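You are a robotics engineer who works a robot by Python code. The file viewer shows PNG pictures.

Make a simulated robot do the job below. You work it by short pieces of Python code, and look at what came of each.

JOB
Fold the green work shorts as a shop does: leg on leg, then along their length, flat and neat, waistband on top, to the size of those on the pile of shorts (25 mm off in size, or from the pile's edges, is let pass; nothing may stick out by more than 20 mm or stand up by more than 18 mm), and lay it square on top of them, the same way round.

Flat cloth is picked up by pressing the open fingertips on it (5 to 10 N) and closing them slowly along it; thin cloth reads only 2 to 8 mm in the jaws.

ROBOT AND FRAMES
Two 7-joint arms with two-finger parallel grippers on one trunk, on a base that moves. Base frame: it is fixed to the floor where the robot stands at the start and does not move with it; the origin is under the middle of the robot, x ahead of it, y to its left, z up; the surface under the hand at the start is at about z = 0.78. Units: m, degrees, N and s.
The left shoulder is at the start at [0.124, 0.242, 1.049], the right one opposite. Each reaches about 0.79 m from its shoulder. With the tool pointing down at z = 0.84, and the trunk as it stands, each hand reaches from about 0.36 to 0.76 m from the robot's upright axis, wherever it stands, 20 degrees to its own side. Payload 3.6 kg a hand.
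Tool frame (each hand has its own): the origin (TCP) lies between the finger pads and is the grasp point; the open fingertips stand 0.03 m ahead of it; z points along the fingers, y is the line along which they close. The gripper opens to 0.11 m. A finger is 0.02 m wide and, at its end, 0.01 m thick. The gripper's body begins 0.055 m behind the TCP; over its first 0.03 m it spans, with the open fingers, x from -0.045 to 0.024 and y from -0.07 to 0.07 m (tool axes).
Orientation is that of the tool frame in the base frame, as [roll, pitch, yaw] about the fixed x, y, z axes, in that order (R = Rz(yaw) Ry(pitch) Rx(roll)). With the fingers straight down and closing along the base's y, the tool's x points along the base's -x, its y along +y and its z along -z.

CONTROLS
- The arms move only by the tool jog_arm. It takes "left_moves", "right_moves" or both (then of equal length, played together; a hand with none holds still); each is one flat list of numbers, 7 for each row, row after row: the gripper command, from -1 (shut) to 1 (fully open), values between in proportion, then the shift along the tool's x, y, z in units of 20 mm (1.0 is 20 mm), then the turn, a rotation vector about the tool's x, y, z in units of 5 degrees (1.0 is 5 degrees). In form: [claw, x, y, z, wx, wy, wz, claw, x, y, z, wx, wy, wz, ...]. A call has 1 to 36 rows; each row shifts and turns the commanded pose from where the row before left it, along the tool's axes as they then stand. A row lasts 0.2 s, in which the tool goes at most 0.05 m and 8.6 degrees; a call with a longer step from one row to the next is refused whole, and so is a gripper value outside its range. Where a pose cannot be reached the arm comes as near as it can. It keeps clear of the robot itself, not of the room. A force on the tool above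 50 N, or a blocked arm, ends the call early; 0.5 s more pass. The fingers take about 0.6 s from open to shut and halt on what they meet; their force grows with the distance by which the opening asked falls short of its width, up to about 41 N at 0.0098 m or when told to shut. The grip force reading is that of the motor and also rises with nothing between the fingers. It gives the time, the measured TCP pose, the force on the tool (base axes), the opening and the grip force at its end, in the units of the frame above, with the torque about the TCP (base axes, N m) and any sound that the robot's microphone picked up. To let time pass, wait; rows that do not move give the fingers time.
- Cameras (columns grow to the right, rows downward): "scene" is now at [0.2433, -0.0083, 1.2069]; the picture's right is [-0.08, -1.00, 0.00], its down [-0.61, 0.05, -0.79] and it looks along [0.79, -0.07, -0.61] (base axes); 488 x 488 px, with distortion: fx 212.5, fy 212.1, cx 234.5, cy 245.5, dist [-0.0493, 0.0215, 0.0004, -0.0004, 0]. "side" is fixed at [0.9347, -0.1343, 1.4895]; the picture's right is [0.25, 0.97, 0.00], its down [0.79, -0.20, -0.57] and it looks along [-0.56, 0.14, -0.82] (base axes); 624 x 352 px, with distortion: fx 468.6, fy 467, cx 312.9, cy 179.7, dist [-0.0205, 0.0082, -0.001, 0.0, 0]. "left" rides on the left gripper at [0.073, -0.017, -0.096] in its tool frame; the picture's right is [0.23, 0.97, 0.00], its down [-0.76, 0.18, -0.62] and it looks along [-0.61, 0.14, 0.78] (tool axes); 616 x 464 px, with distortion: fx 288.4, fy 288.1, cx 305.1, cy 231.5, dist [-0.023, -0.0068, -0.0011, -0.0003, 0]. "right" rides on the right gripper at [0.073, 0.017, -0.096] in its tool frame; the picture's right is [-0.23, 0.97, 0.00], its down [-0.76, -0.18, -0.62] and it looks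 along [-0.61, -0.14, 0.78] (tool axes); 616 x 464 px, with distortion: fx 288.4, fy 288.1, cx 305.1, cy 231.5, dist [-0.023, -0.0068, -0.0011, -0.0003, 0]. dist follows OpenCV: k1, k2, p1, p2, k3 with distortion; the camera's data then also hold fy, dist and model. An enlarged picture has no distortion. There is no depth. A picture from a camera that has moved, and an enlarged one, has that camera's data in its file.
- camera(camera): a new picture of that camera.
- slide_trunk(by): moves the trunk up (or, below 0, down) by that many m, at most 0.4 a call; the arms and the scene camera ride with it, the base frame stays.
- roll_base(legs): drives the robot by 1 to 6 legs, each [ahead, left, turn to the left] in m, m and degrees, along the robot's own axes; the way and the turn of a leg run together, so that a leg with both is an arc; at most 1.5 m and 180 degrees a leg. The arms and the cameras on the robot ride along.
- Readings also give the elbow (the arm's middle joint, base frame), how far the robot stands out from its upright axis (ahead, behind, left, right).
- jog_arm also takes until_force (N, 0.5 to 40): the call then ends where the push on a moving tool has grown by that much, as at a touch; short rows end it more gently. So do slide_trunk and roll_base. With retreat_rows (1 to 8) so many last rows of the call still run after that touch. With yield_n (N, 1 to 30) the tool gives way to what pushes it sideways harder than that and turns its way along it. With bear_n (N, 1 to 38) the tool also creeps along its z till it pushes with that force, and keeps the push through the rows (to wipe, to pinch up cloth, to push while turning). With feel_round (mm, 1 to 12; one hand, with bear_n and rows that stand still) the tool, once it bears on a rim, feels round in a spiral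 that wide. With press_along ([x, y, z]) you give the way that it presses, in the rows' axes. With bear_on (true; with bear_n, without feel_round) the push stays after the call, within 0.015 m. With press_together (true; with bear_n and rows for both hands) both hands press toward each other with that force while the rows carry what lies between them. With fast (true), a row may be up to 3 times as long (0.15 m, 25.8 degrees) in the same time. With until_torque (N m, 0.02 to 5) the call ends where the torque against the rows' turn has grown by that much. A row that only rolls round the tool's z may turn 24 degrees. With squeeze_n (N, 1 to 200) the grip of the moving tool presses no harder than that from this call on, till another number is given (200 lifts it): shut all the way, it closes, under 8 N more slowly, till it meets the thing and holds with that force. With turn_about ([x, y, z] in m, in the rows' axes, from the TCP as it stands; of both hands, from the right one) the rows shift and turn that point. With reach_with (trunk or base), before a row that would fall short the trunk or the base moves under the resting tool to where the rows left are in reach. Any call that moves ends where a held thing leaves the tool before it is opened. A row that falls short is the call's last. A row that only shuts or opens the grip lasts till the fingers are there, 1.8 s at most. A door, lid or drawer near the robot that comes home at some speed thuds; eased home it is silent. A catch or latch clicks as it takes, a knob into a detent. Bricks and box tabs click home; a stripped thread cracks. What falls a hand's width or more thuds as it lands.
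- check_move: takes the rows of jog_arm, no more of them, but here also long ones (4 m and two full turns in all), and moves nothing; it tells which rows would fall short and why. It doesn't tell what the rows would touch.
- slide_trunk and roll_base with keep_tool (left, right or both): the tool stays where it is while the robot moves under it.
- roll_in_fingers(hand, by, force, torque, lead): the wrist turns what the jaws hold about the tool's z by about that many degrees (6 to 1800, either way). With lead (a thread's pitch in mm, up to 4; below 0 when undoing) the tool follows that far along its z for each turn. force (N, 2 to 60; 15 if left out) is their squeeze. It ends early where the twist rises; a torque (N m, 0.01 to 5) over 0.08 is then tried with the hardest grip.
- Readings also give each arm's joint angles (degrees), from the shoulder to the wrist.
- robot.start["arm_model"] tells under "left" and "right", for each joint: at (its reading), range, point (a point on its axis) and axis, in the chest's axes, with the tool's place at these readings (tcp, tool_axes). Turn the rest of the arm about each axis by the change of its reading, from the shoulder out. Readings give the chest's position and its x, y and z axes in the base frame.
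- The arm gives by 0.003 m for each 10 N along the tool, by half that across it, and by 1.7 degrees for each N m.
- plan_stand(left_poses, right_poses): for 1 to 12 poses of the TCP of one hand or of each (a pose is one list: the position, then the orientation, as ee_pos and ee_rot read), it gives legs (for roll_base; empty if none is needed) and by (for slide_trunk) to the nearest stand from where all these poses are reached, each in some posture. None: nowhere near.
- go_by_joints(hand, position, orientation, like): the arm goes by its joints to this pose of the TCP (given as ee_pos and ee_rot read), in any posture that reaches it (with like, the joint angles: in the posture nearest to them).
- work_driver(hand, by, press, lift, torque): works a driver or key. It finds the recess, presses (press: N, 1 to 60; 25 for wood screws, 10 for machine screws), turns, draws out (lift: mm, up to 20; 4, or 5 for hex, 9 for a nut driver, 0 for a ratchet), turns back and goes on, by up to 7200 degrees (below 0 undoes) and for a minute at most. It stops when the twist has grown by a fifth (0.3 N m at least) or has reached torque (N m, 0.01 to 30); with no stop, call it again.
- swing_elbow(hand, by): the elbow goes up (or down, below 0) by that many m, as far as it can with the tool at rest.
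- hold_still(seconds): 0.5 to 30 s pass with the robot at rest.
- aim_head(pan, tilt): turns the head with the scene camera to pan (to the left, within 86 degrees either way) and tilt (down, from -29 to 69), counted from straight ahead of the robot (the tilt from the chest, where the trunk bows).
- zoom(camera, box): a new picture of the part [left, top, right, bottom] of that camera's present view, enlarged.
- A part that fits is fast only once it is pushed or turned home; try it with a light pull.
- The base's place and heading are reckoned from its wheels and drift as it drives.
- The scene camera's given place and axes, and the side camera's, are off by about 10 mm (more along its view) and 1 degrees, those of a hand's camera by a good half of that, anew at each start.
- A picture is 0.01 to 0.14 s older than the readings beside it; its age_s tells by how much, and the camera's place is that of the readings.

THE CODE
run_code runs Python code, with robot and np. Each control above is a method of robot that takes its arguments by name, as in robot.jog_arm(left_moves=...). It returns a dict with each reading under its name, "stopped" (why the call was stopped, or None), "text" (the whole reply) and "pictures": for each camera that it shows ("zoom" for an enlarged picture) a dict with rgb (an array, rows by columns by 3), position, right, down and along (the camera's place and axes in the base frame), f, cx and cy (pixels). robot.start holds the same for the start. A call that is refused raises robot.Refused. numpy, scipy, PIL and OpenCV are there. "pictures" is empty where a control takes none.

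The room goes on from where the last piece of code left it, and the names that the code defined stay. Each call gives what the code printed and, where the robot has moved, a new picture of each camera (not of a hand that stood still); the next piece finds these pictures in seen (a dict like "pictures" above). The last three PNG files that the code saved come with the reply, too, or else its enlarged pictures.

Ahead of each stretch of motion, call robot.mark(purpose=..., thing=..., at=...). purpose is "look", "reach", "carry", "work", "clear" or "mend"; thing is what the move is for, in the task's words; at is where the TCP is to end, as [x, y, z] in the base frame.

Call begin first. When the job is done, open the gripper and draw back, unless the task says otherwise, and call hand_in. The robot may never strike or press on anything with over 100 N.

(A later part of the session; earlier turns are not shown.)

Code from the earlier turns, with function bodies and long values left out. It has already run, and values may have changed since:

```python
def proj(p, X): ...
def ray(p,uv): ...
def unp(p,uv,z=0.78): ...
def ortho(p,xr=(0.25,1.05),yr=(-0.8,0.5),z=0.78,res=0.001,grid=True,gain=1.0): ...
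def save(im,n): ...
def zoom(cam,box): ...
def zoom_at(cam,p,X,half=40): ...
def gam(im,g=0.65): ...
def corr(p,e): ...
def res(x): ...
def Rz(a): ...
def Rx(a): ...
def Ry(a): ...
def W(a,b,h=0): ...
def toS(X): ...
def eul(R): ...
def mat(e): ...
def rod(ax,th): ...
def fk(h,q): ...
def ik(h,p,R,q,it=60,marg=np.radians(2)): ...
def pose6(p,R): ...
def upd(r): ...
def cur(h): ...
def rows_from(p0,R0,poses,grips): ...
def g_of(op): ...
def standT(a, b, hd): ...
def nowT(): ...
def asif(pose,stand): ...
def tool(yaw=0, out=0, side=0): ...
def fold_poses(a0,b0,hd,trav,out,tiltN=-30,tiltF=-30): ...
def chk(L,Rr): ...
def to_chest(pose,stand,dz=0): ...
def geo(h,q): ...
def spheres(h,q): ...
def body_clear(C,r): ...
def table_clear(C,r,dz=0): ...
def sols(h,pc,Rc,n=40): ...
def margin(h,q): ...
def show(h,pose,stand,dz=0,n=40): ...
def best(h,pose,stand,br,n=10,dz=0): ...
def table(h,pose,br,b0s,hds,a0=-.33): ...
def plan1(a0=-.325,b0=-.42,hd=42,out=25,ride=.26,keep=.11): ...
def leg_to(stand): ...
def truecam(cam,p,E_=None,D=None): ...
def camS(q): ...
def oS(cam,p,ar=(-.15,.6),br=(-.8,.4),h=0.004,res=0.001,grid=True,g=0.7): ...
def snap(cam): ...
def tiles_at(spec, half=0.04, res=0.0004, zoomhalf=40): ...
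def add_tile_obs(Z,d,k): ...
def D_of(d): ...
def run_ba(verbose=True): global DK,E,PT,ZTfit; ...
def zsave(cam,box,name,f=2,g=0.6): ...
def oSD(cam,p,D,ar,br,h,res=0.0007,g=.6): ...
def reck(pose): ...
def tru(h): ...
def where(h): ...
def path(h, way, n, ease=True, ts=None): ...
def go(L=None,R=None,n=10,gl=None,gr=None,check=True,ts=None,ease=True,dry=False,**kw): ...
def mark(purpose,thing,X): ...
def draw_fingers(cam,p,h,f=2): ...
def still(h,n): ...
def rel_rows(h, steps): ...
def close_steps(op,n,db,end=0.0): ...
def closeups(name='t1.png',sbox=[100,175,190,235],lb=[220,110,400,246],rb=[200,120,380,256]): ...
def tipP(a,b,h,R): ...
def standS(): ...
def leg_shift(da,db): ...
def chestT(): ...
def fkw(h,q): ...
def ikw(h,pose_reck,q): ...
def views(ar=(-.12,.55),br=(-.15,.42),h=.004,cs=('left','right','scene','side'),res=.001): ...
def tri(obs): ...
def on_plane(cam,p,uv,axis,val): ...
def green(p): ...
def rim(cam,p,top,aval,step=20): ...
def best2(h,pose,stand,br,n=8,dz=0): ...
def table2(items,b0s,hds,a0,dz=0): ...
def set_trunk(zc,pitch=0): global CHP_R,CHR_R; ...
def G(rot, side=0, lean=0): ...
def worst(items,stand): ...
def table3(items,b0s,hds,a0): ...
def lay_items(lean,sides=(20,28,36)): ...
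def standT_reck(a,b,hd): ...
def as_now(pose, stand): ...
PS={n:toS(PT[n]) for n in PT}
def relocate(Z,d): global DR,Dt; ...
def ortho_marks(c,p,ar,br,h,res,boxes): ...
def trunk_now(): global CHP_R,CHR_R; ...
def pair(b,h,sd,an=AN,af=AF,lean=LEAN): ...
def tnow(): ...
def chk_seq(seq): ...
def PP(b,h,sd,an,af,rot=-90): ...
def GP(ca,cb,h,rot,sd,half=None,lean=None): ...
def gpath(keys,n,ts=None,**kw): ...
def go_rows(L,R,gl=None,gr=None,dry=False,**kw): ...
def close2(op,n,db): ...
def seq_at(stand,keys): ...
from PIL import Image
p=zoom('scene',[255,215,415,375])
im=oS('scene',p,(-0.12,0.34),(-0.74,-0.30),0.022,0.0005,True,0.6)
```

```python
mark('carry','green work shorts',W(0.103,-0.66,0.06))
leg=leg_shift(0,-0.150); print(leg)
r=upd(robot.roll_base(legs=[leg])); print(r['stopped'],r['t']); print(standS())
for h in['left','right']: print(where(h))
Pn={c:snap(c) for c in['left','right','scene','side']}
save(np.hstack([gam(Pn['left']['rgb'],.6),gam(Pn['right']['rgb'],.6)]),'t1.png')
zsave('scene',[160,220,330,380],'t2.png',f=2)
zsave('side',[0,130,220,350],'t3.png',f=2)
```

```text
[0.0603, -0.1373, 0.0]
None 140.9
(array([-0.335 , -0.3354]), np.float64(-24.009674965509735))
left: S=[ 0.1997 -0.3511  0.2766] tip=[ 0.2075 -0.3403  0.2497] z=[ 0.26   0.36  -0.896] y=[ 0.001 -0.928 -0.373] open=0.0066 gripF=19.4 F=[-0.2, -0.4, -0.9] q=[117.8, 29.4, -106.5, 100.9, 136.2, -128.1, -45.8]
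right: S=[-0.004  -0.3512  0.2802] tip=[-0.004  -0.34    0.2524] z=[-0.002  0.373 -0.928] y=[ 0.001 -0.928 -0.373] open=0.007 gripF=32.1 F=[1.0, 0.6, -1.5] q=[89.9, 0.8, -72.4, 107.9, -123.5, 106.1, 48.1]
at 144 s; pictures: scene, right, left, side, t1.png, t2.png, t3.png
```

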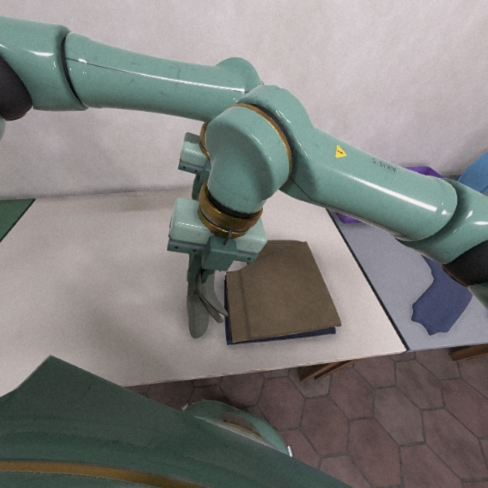

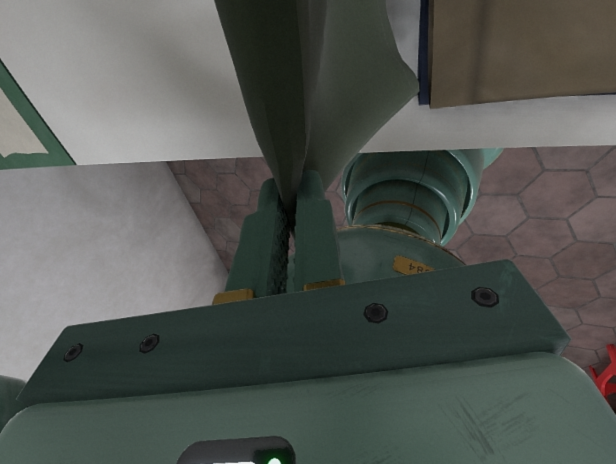

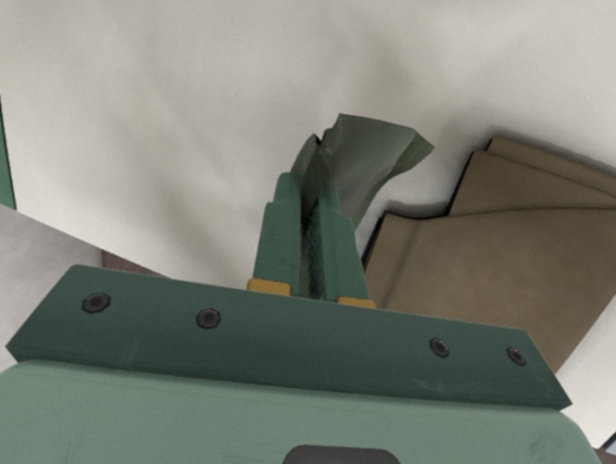

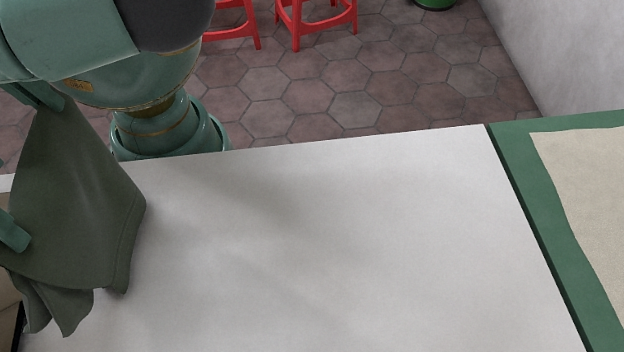

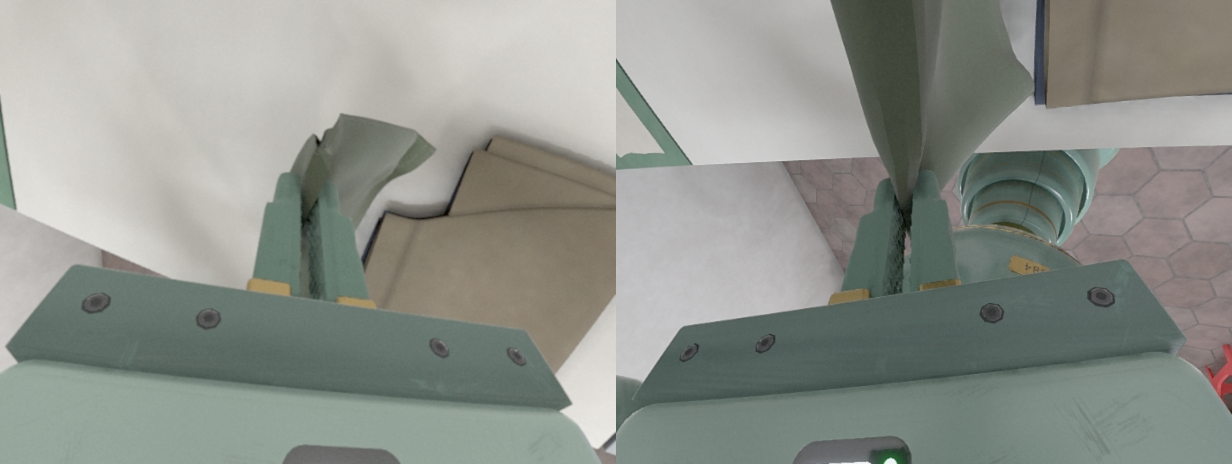

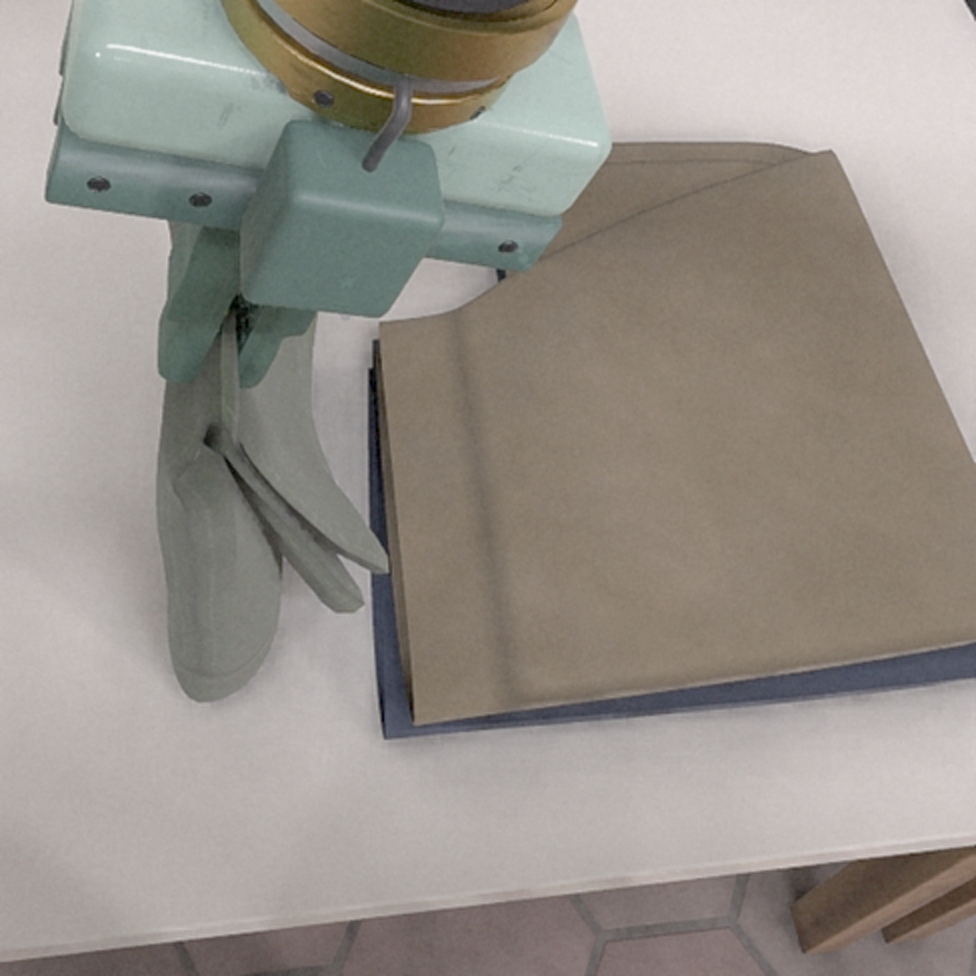

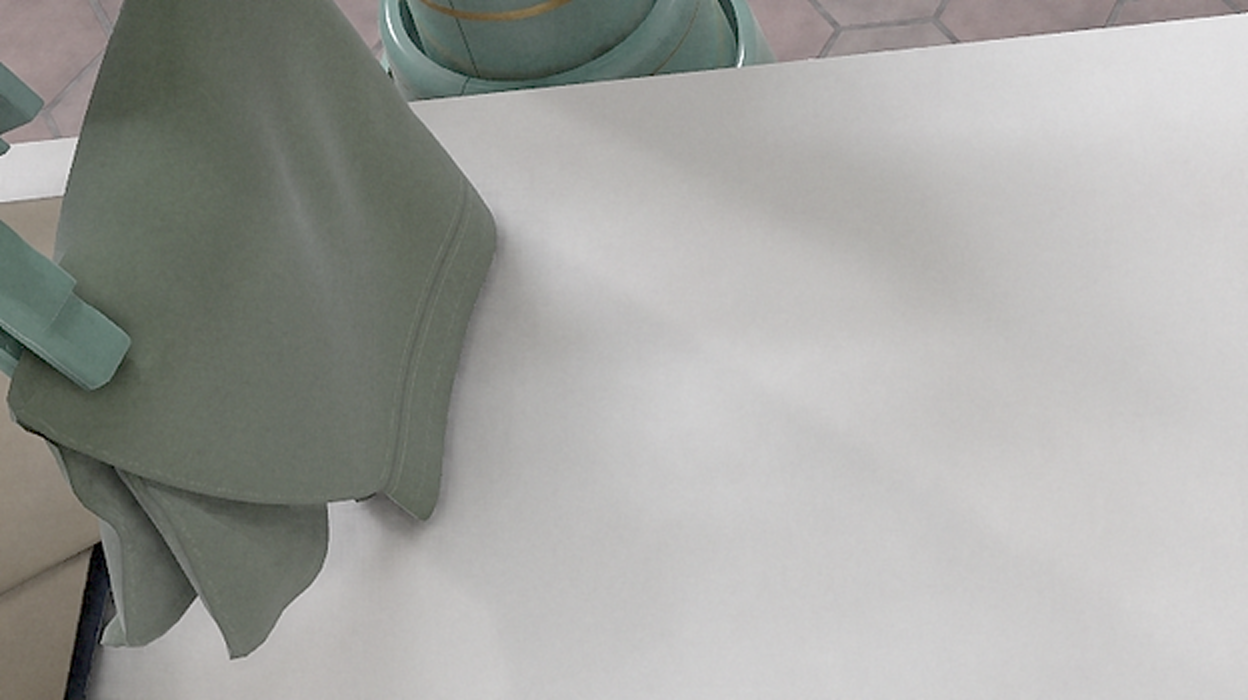

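```python
zs=zoom('scene',[160,220,330,380]); zd=zoom('side',[0,130,220,350])
print(zs['rgb'].shape,zd['rgb'].shape)
print('outer near',tri([('scene',zs,(388/2,570/2)),('right',Pn['right'],(419,90))]))
print('outer far',tri([('side',zd,(103/2,645/2)),('left',Pn['left'],(434,147))]))
print('inner far',tri([('side',zd,(238/2,657/2)),('left',Pn['left'],(340,114))]))
print('waist near',tri([('side',zd,(495/2,228/2)),('scene',zs,(200/2,700/2))]))
print('waist far',on_plane('side',zd,(428/2,519/2),2,0.005))
im,Z=tiles_at([('left','tanH1',PS['tanH1']),('left','tanH2',PS['tanH2']),('left','tanWF',PS['tanWF']),('scene','tanWF',PS['tanWF']),('scene','navyN',(-0.043,-0.383,0.005)),('right','navyN',(-0.043,-0.383,0.005)),('right','tanN',(-0.04,-0.393,0.024)),('scene','tanN',(-0.04,-0.393,0.024)),('scene','tanFN',(-0.035,-0.669,0.024)),('scene','tanFF',(0.24,-0.669,0.022))])
save(im,'t1.png')
```

```text
(488, 488, 3) (350, 624, 3)
outer near (array([-0.0075, -0.3867,  0.0952]), np.float64(0.0005602192059901827))
outer far (array([ 0.2421, -0.4108,  0.0838]), np.float64(0.0033891550023229366))
inner far (array([ 0.26  , -0.3284,  0.1276]), np.float64(0.014149726853853142))
waist near (array([-0.0125, -0.3   , -0.0183]), np.float64(0.0010580239315387161))
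waist far [[ 0.1721 -0.3118  0.005 ]]
at 144 s; pictures: t1.png
```

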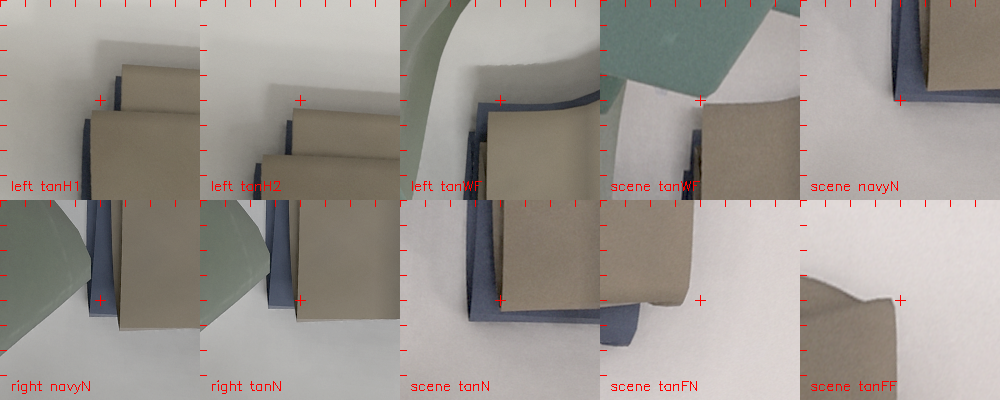

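```python
keys=[(0.102,-0.340,0.25,-90,22),(0.099,-0.366,0.222,-89.3,26),(0.097,-0.388,0.188,-88.5,29),(0.096,-0.425,0.177,-88,30),(0.096,-0.482,0.176,-88,30)]
L,Rr=gpath(keys,14)
r=go_rows(L,Rr)
Pn={c:snap(c) for c in['left','right','scene','side']}
save(np.hstack([gam(Pn['left']['rgb'],.6),gam(Pn['right']['rgb'],.6)]),'t1.png')
zs=zsave('scene',[180,220,340,380],'t2.png',f=2)
zd=zsave('side',[0,150,200,350],'t3.png',f=2)
```

```text
stopped: None t 146.9
left: S=[ 0.1943 -0.493   0.2015] tip=[ 0.2015 -0.4783  0.1763] z=[ 0.24   0.489 -0.838] y=[ 0.027 -0.867 -0.498] open=0.0066 gripF=19.2 F=[-0.6, 0.1, -0.5] q=[104.5, -3.5, -109.7, 59.8, 136.1, -131.3, -50.0]
right: S=[-0.009  -0.5006  0.2046] tip=[-0.0095 -0.4856  0.1786] z=[-0.019  0.501 -0.865] y=[ 0.029 -0.865 -0.502] open=0.007 gripF=31.6 F=[1.1, 1.0, -1.2] q=[76.0, 31.1, -70.7, 117.2, -116.2, 95.6, 26.9]
at 147 s; pictures: scene, right, left, side, t1.png, t2.png, t3.png
```

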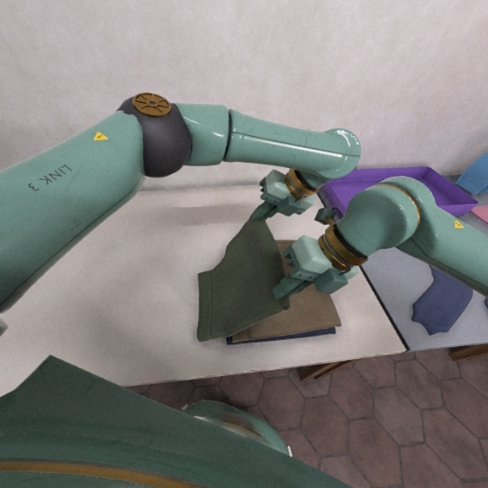

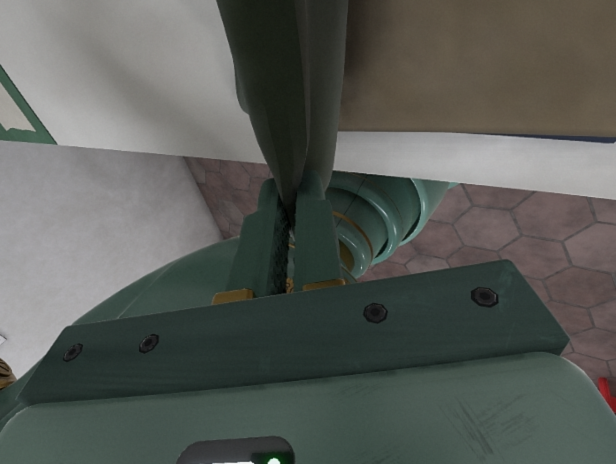

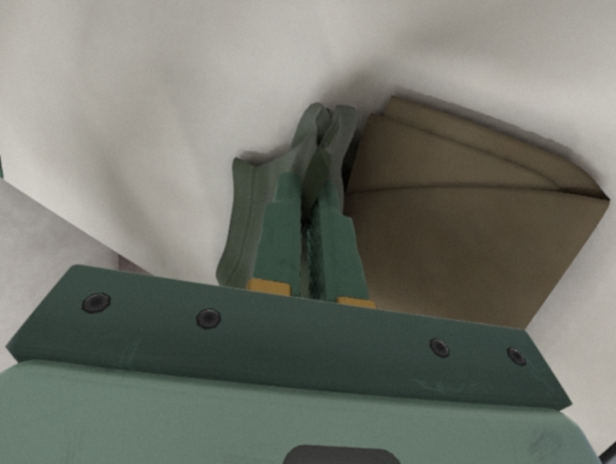

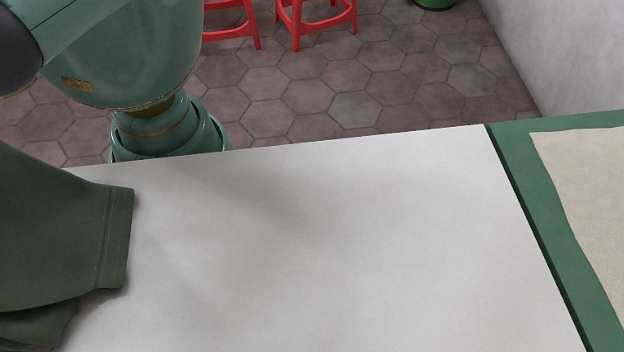

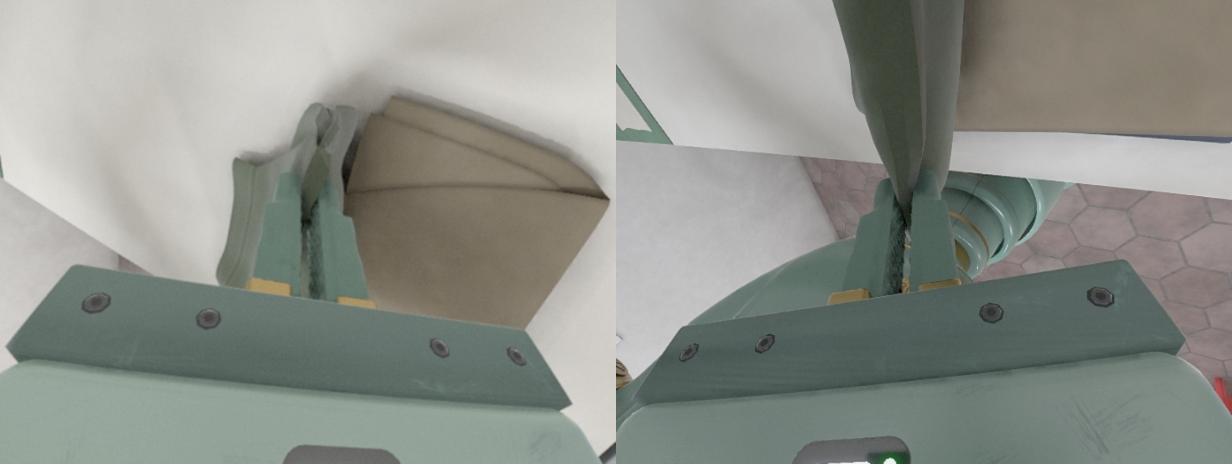

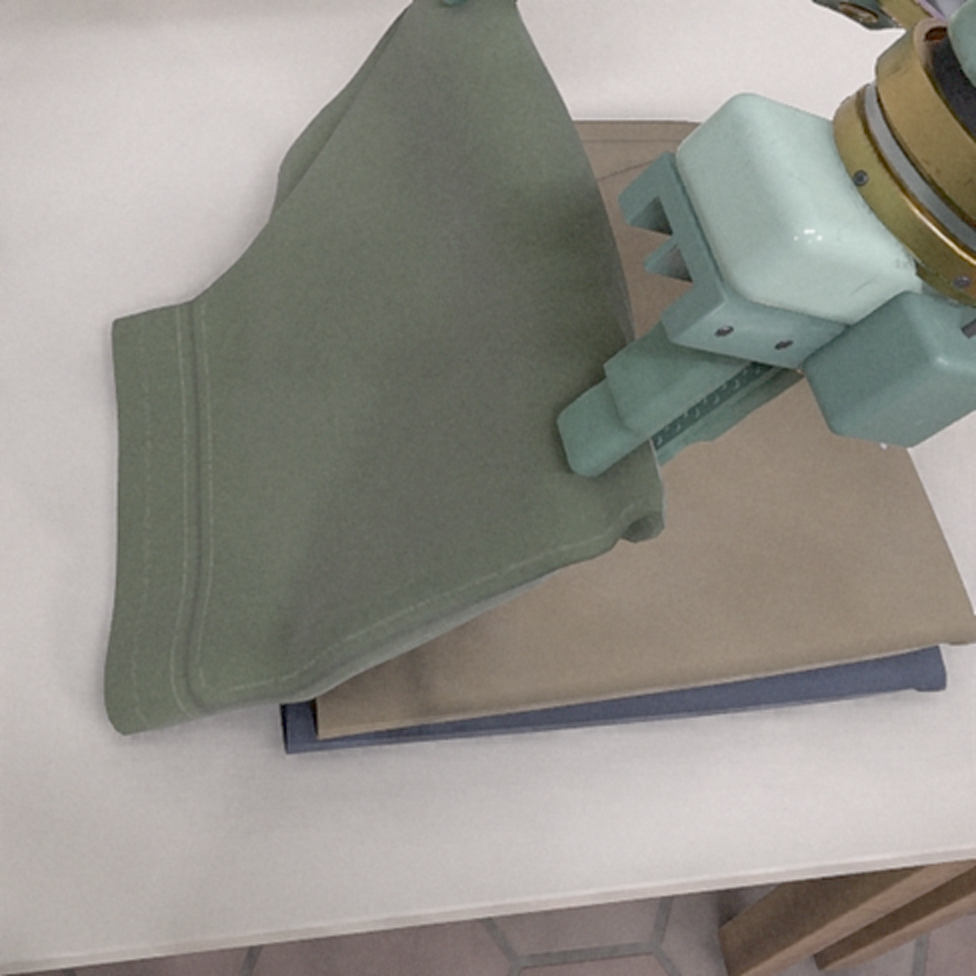

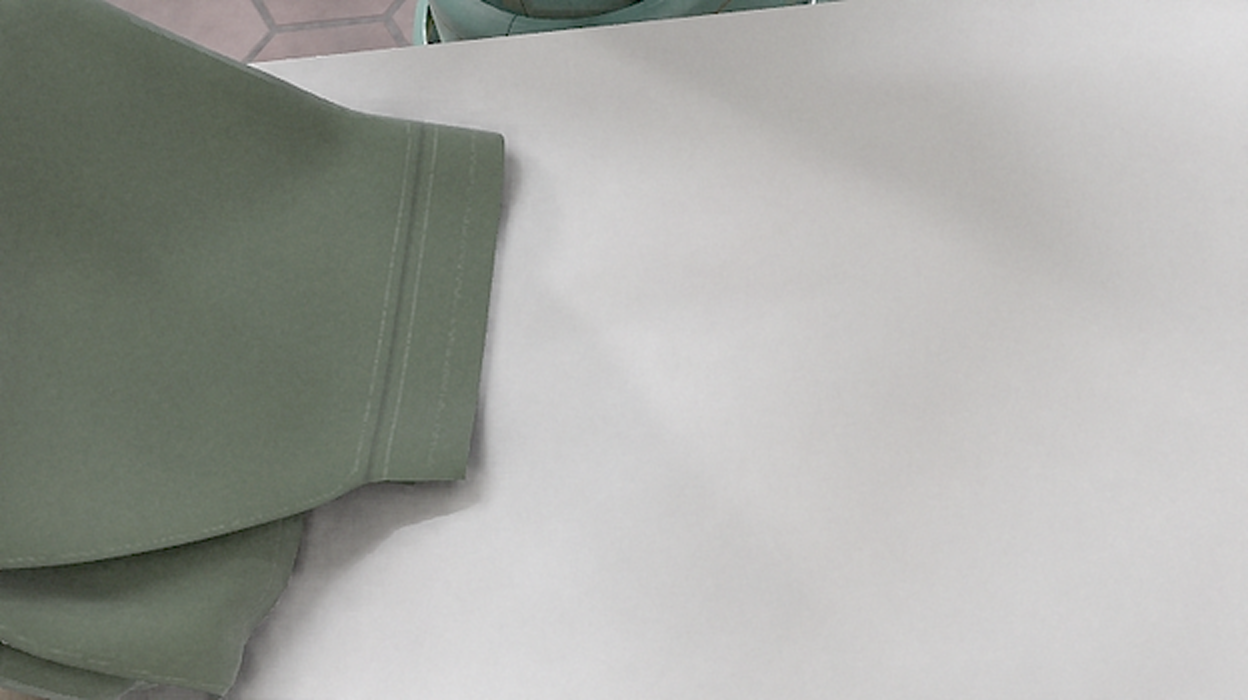

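```python
zl=zsave('left',[220,70,420,220],'t1.png',f=2,g=.5)
zr=zsave('right',[220,0,460,200],'t2.png',f=2,g=.5)
print('waist near',on_plane('scene',zs,(125/2,733/2),2,0.008),'far',on_plane('scene',zs,(113/2,320/2),2,0.012),on_plane('side',zd,(466/2,478/2),2,0.012))
print('inner far hem',on_plane('side',zd,(225/2,695/2),2,0.003))
```

```text
waist near [[-0.0295 -0.3179  0.008 ]] far [[ 0.1618 -0.3139  0.012 ]] [[ 0.1639 -0.3124  0.012 ]]
inner far hem [[ 0.2448 -0.4075  0.003 ]]
at 147 s; pictures: t1.png, t2.png
```

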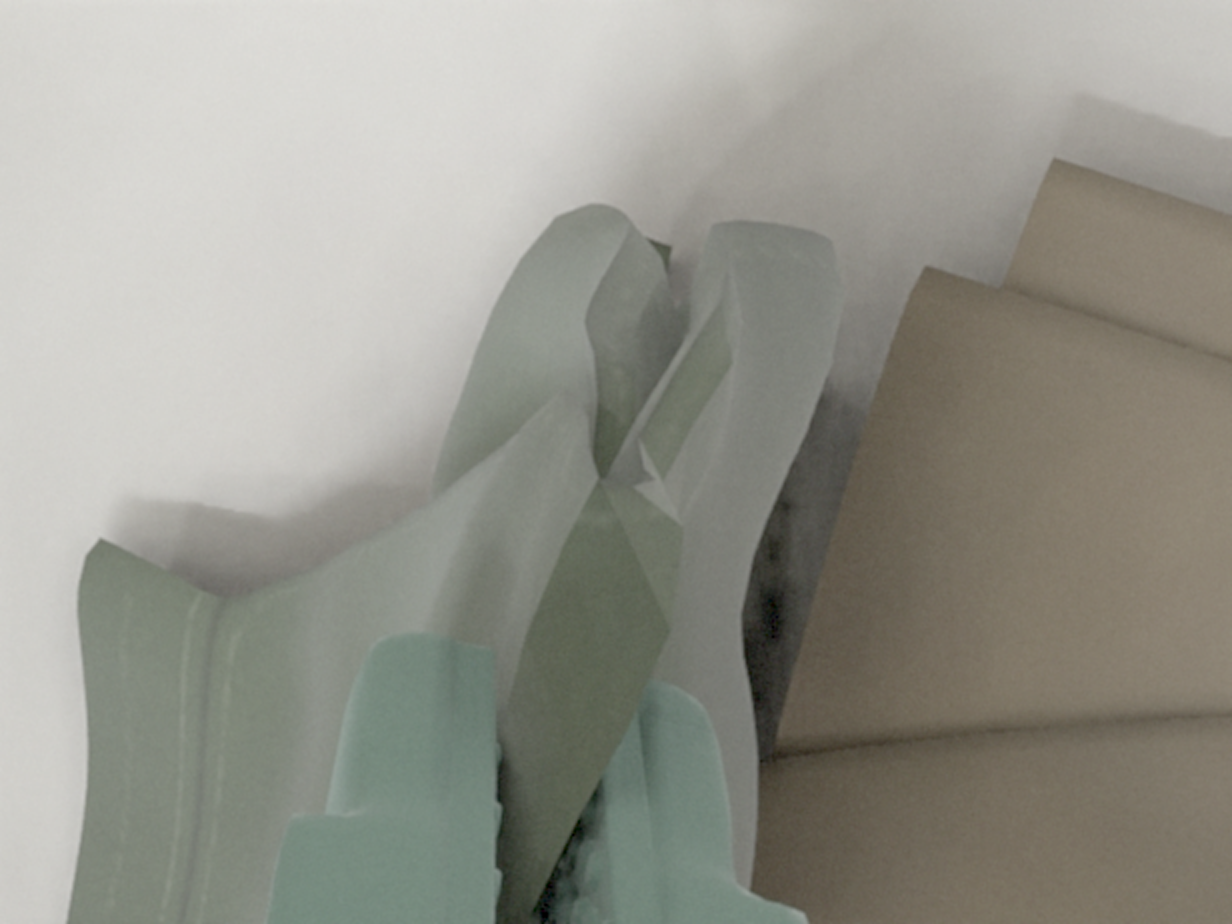

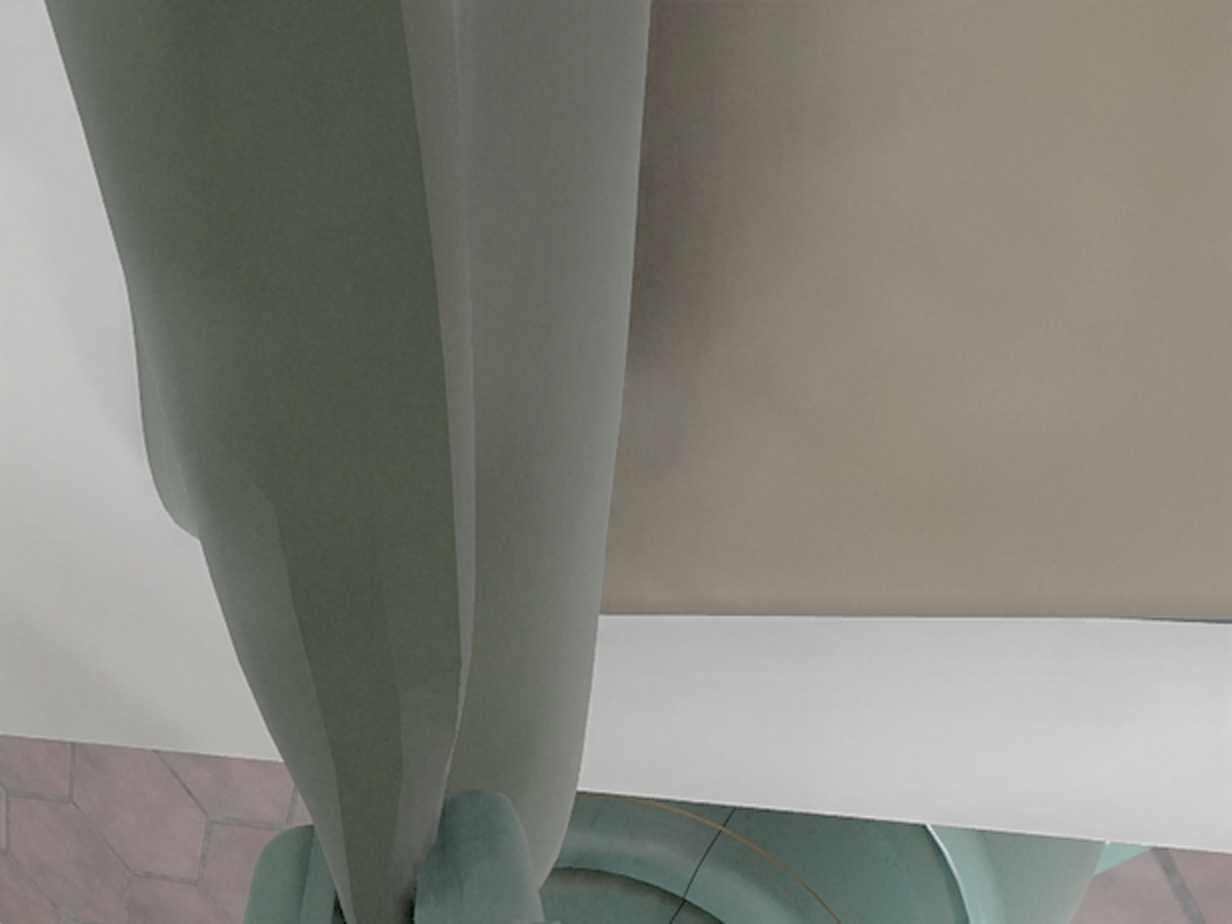

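```python
leg=leg_to(standT_reck(-0.337,-0.495,-26)); print(leg)
r=upd(robot.roll_base(legs=[leg],keep_tool='both')); print(r['stopped'],r['t']); print(standS())
for h in['left','right']: print(where(h))
print([l for l in r['text'].split('\n') if not l.startswith(('left_','right_','t:','robot x','stands','chest','head'))])
zs=zsave('scene',[100,215,280,395],'t2.png',f=2)
zl=zsave('left',[220,70,420,220],'t1.png',f=1.5,g=.5)
im,Z=tiles_at([('left','tanH1',PS['tanH1']),('left','tanH2',PS['tanH2']),('left','tanFF',(0.24,-0.669,0.022)),('scene','tanFF',(0.24,-0.669,0.022)),('scene','tanFN',(-0.035,-0.669,0.024)),('right','tanFN',(-0.035,-0.669,0.024)),('scene','navyN',(-0.043,-0.383,0.005)),('scene','tanN',(-0.04,-0.393,0.024))])
save(im,'t3.png')
```

```text
[0.0657, -0.1456, -1.99]
None 150.8
(array([-0.3368, -0.4907]), np.float64(-26.009674965509724))
left: S=[ 0.1936 -0.4905  0.2014] tip=[ 0.2009 -0.4757  0.1763] z=[ 0.244  0.491 -0.837] y=[ 0.032 -0.866 -0.499] open=0.0066 gripF=19.3 F=[-0.6, -0.3, -0.5] q=[111.8, 29.3, -114.7, 102.2, 130.7, -126.3, -41.6]
right: S=[-0.0104 -0.4989  0.2049] tip=[-0.0109 -0.4839  0.1789] z=[-0.016  0.5   -0.866] y=[ 0.031 -0.865 -0.5  ] open=0.007 gripF=31.6 F=[1.4, 0.6, -1.7] q=[76.5, 2.4, -76.7, 108.2, -127.8, 94.6, 44.6]
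['trunk travel left (down, up): [-0.297, 0.466]']
at 151 s; pictures: scene, side, t2.png, t1.png, t3.png
```

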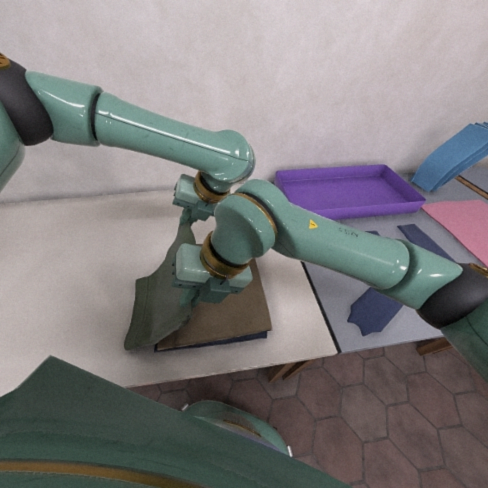

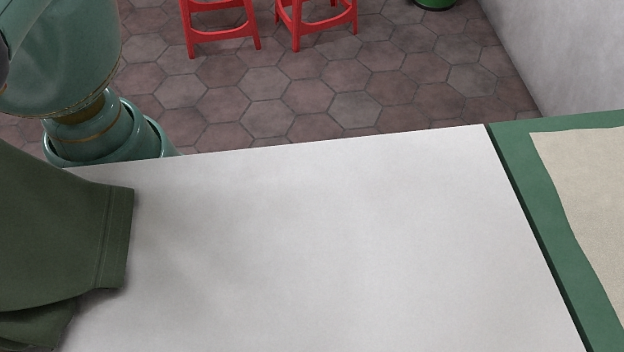

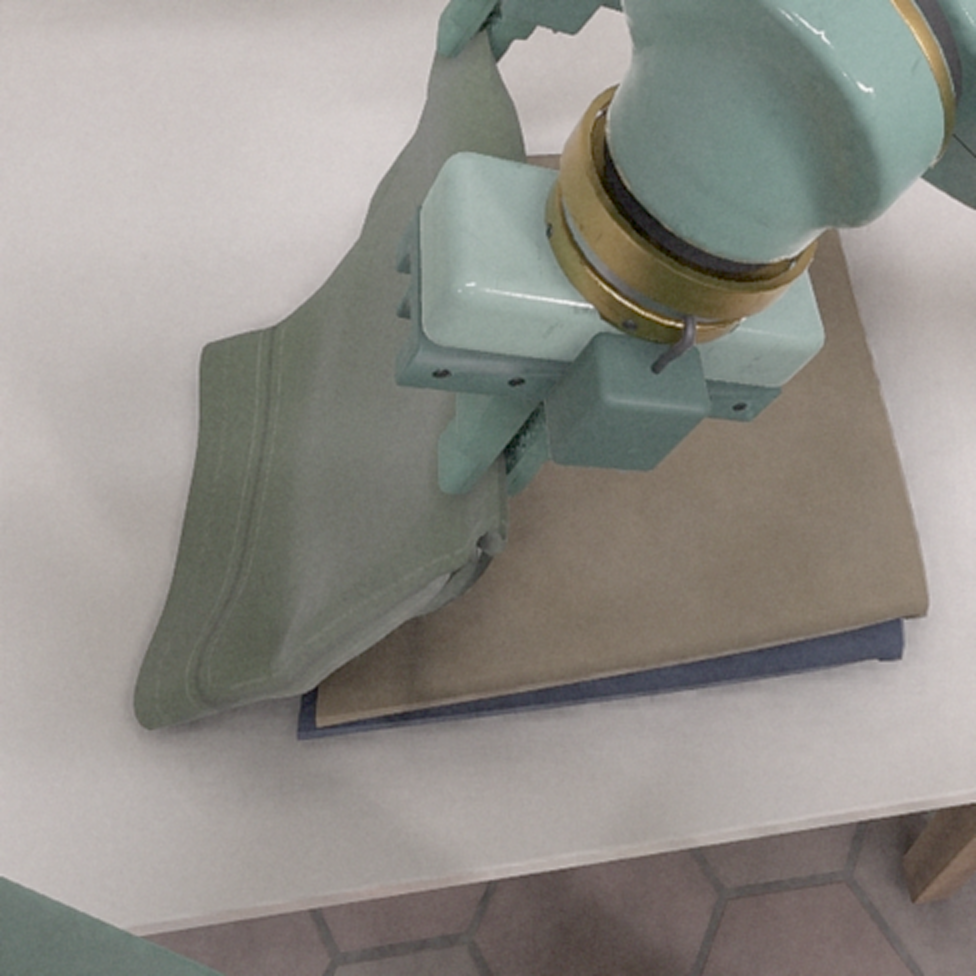

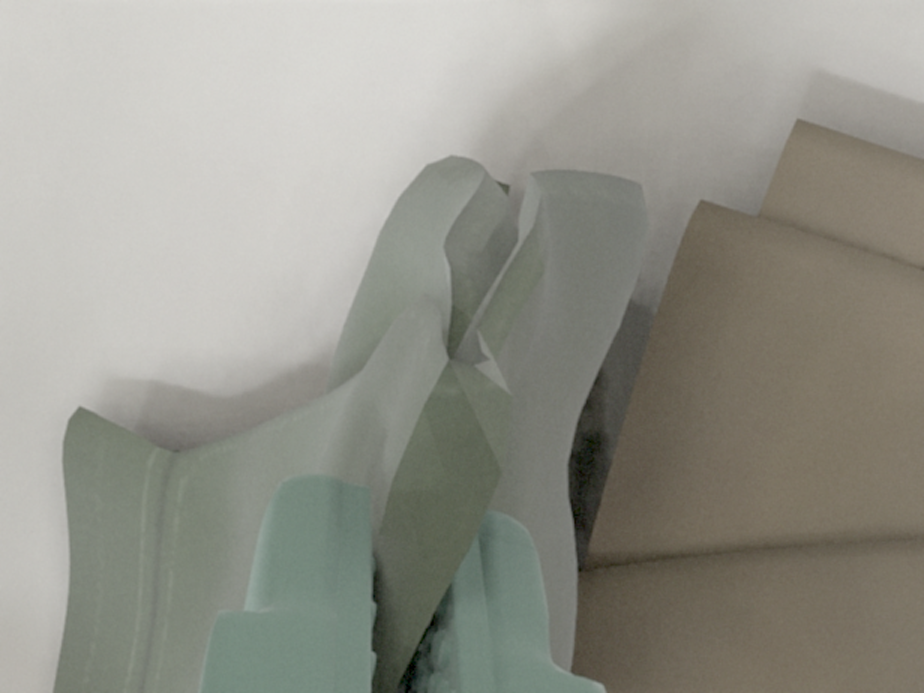

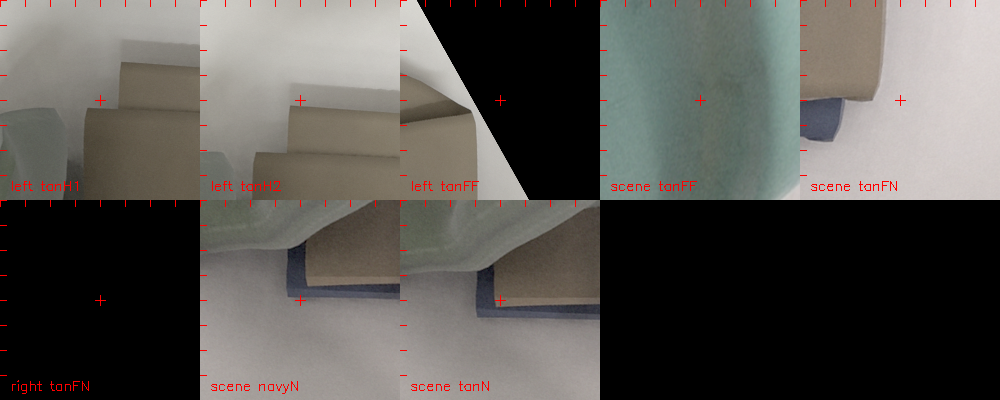

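```python
keys=[(0.095,-0.480,0.176,-88,30),(0.095,-0.525,0.168,-88,30),(0.095,-0.575,0.123,-88,30),(0.095,-0.612,0.072,-88,30)]
L,Rr=gpath(keys,13)
r=go_rows(L,Rr)
Pn={c:snap(c) for c in['left','right','scene','side']}
zs=zsave('scene',[130,215,310,395],'t2.png',f=2)
zl=zsave('left',[120,30,480,300],'t1.png',f=2,g=.5)
save(oS('scene',zs,(-0.12,0.34),(-0.74,-0.30),0.035,0.0005,True,0.9),'t3.png')
```

```text
stopped: None t 154.3
left: S=[ 0.1932 -0.6233  0.0968] tip=[ 0.2005 -0.6085  0.0717] z=[ 0.243  0.493 -0.835] y=[ 0.03  -0.864 -0.502] open=0.0066 gripF=19.3 F=[-0.4, 0.2, 0.1] q=[93.0, 2.8, -111.3, 64.3, 120.5, -121.2, -50.9]
right: S=[-0.0109 -0.631   0.1007] tip=[-0.0113 -0.6159  0.0748] z=[-0.013  0.503 -0.864] y=[ 0.029 -0.864 -0.503] open=0.007 gripF=31.9 F=[1.5, 1.4, -0.7] q=[66.9, 25.1, -79.6, 109.4, -124.3, 84.9, 25.8]
at 154 s; pictures: scene, right, left, side, t2.png, t1.png, t3.png
```

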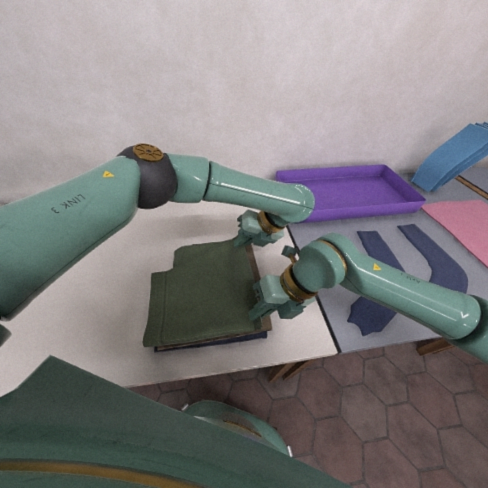

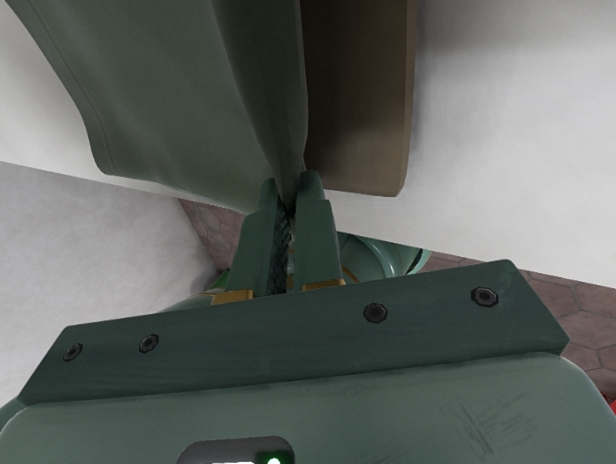

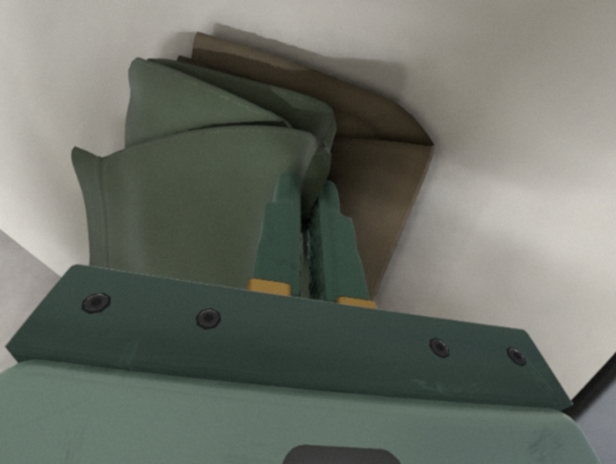

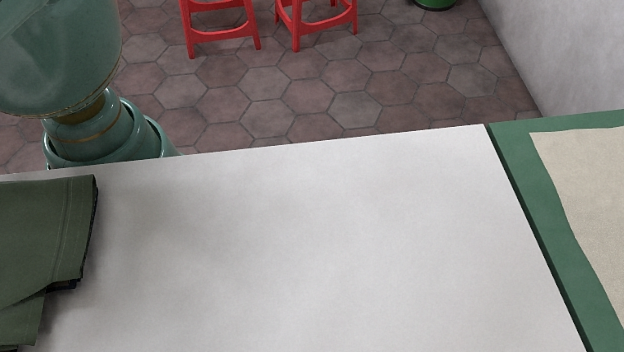

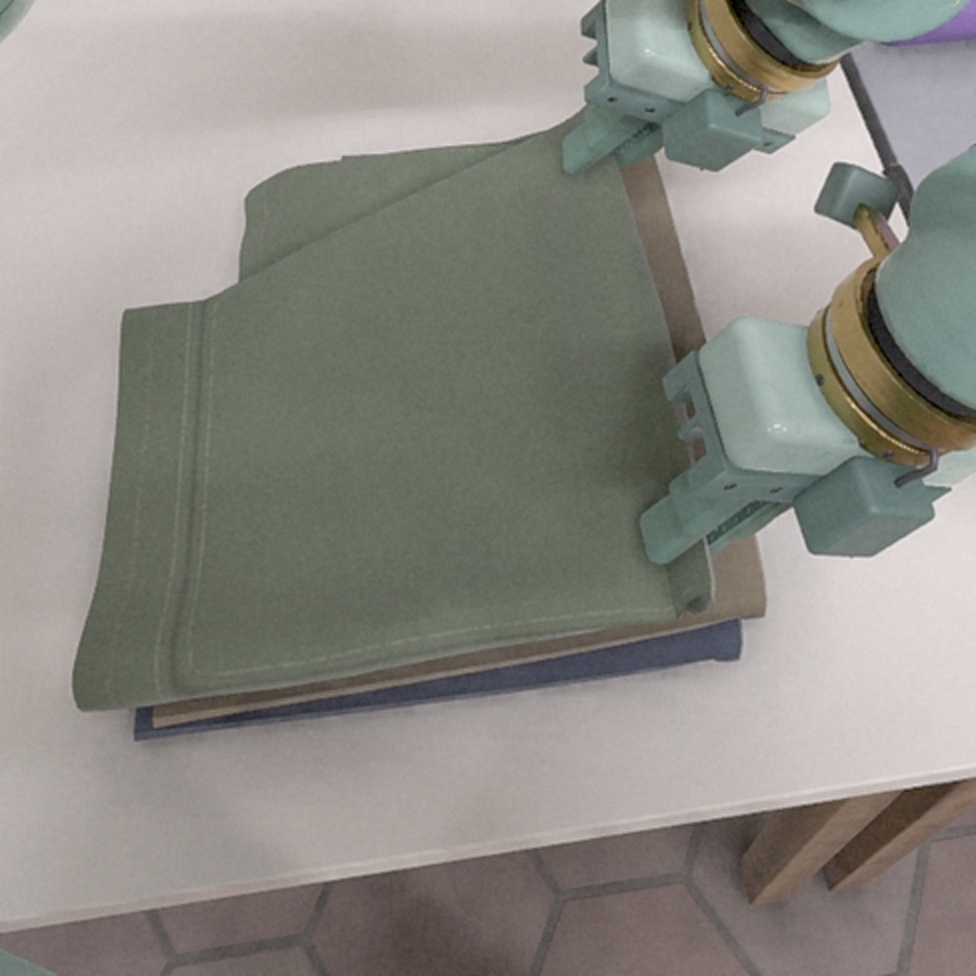

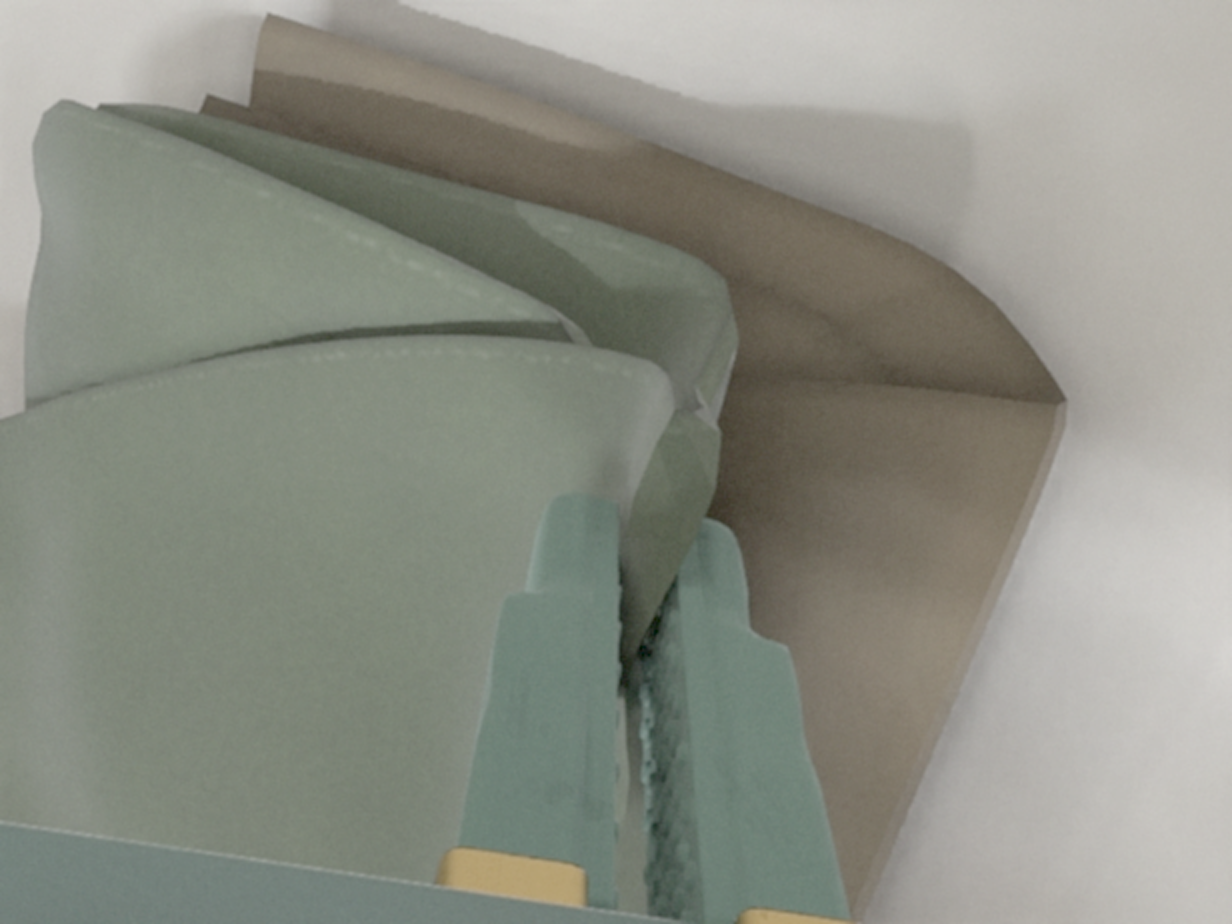

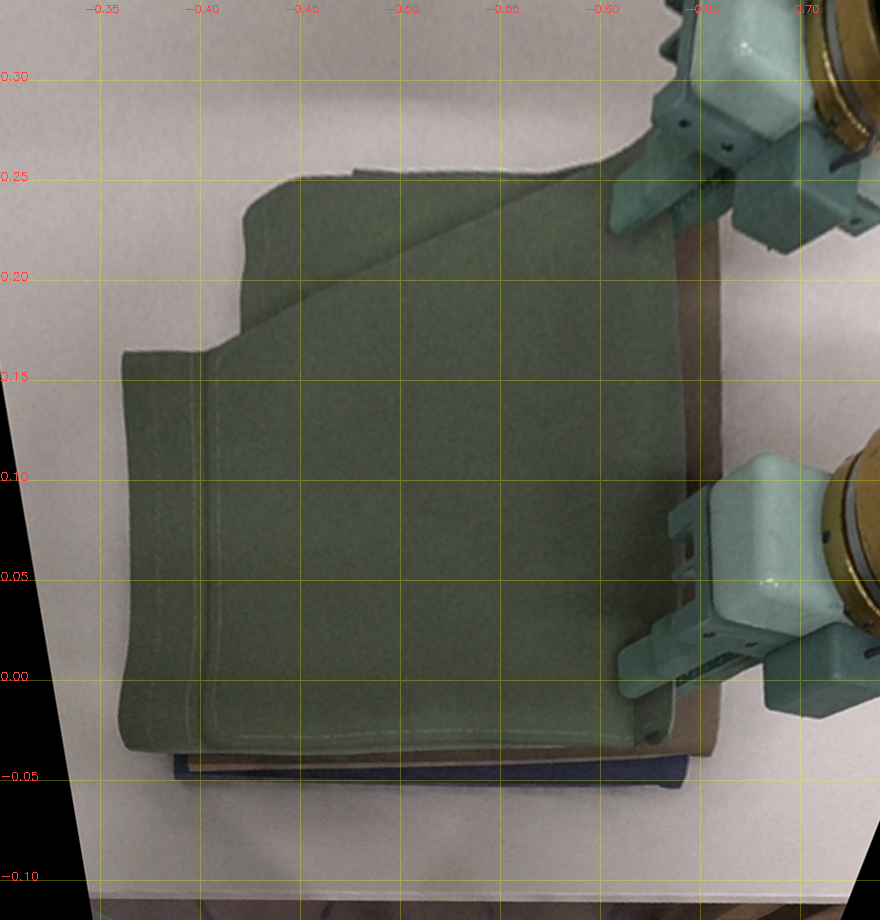

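```python
keys=[(0.095,-0.612,0.072,-88,30),(0.095,-0.629,0.056,-88.6,33),(0.095,-0.639,0.047,-89,36)]
L,Rr=gpath(keys,7)
r=go_rows(L,Rr)
Pn={c:snap(c) for c in['left','right','scene','side']}
zs=zsave('scene',[130,215,310,395],'t2.png',f=2)
zl=zsave('left',[120,30,480,300],'t1.png',f=2,g=.5)
save(oS('scene',zs,(-0.12,0.34),(-0.74,-0.30),0.035,0.0005,True,0.9),'t3.png')
```

```text
stopped: None t 156.2
left: S=[ 0.1935 -0.6533  0.0709] tip=[ 0.2009 -0.6361  0.0475] z=[ 0.247  0.573 -0.781] y=[ 0.012 -0.808 -0.589] open=0.0066 gripF=20.5 F=[-0.2, 1.4, 1.2] q=[85.7, -10.7, -111.7, 39.4, 118.3, -124.5, -61.1]
right: S=[-0.0108 -0.6577  0.0766] tip=[-0.0112 -0.6399  0.0524] z=[-0.014  0.592 -0.806] y=[ 0.02  -0.806 -0.592] open=0.007 gripF=33.6 F=[1.9, 3.8, 4.2] q=[61.6, 30.0, -76.9, 105.6, -117.3, 79.6, 16.3]
at 156 s; pictures: scene, right, left, side, t2.png, t1.png, t3.png
```

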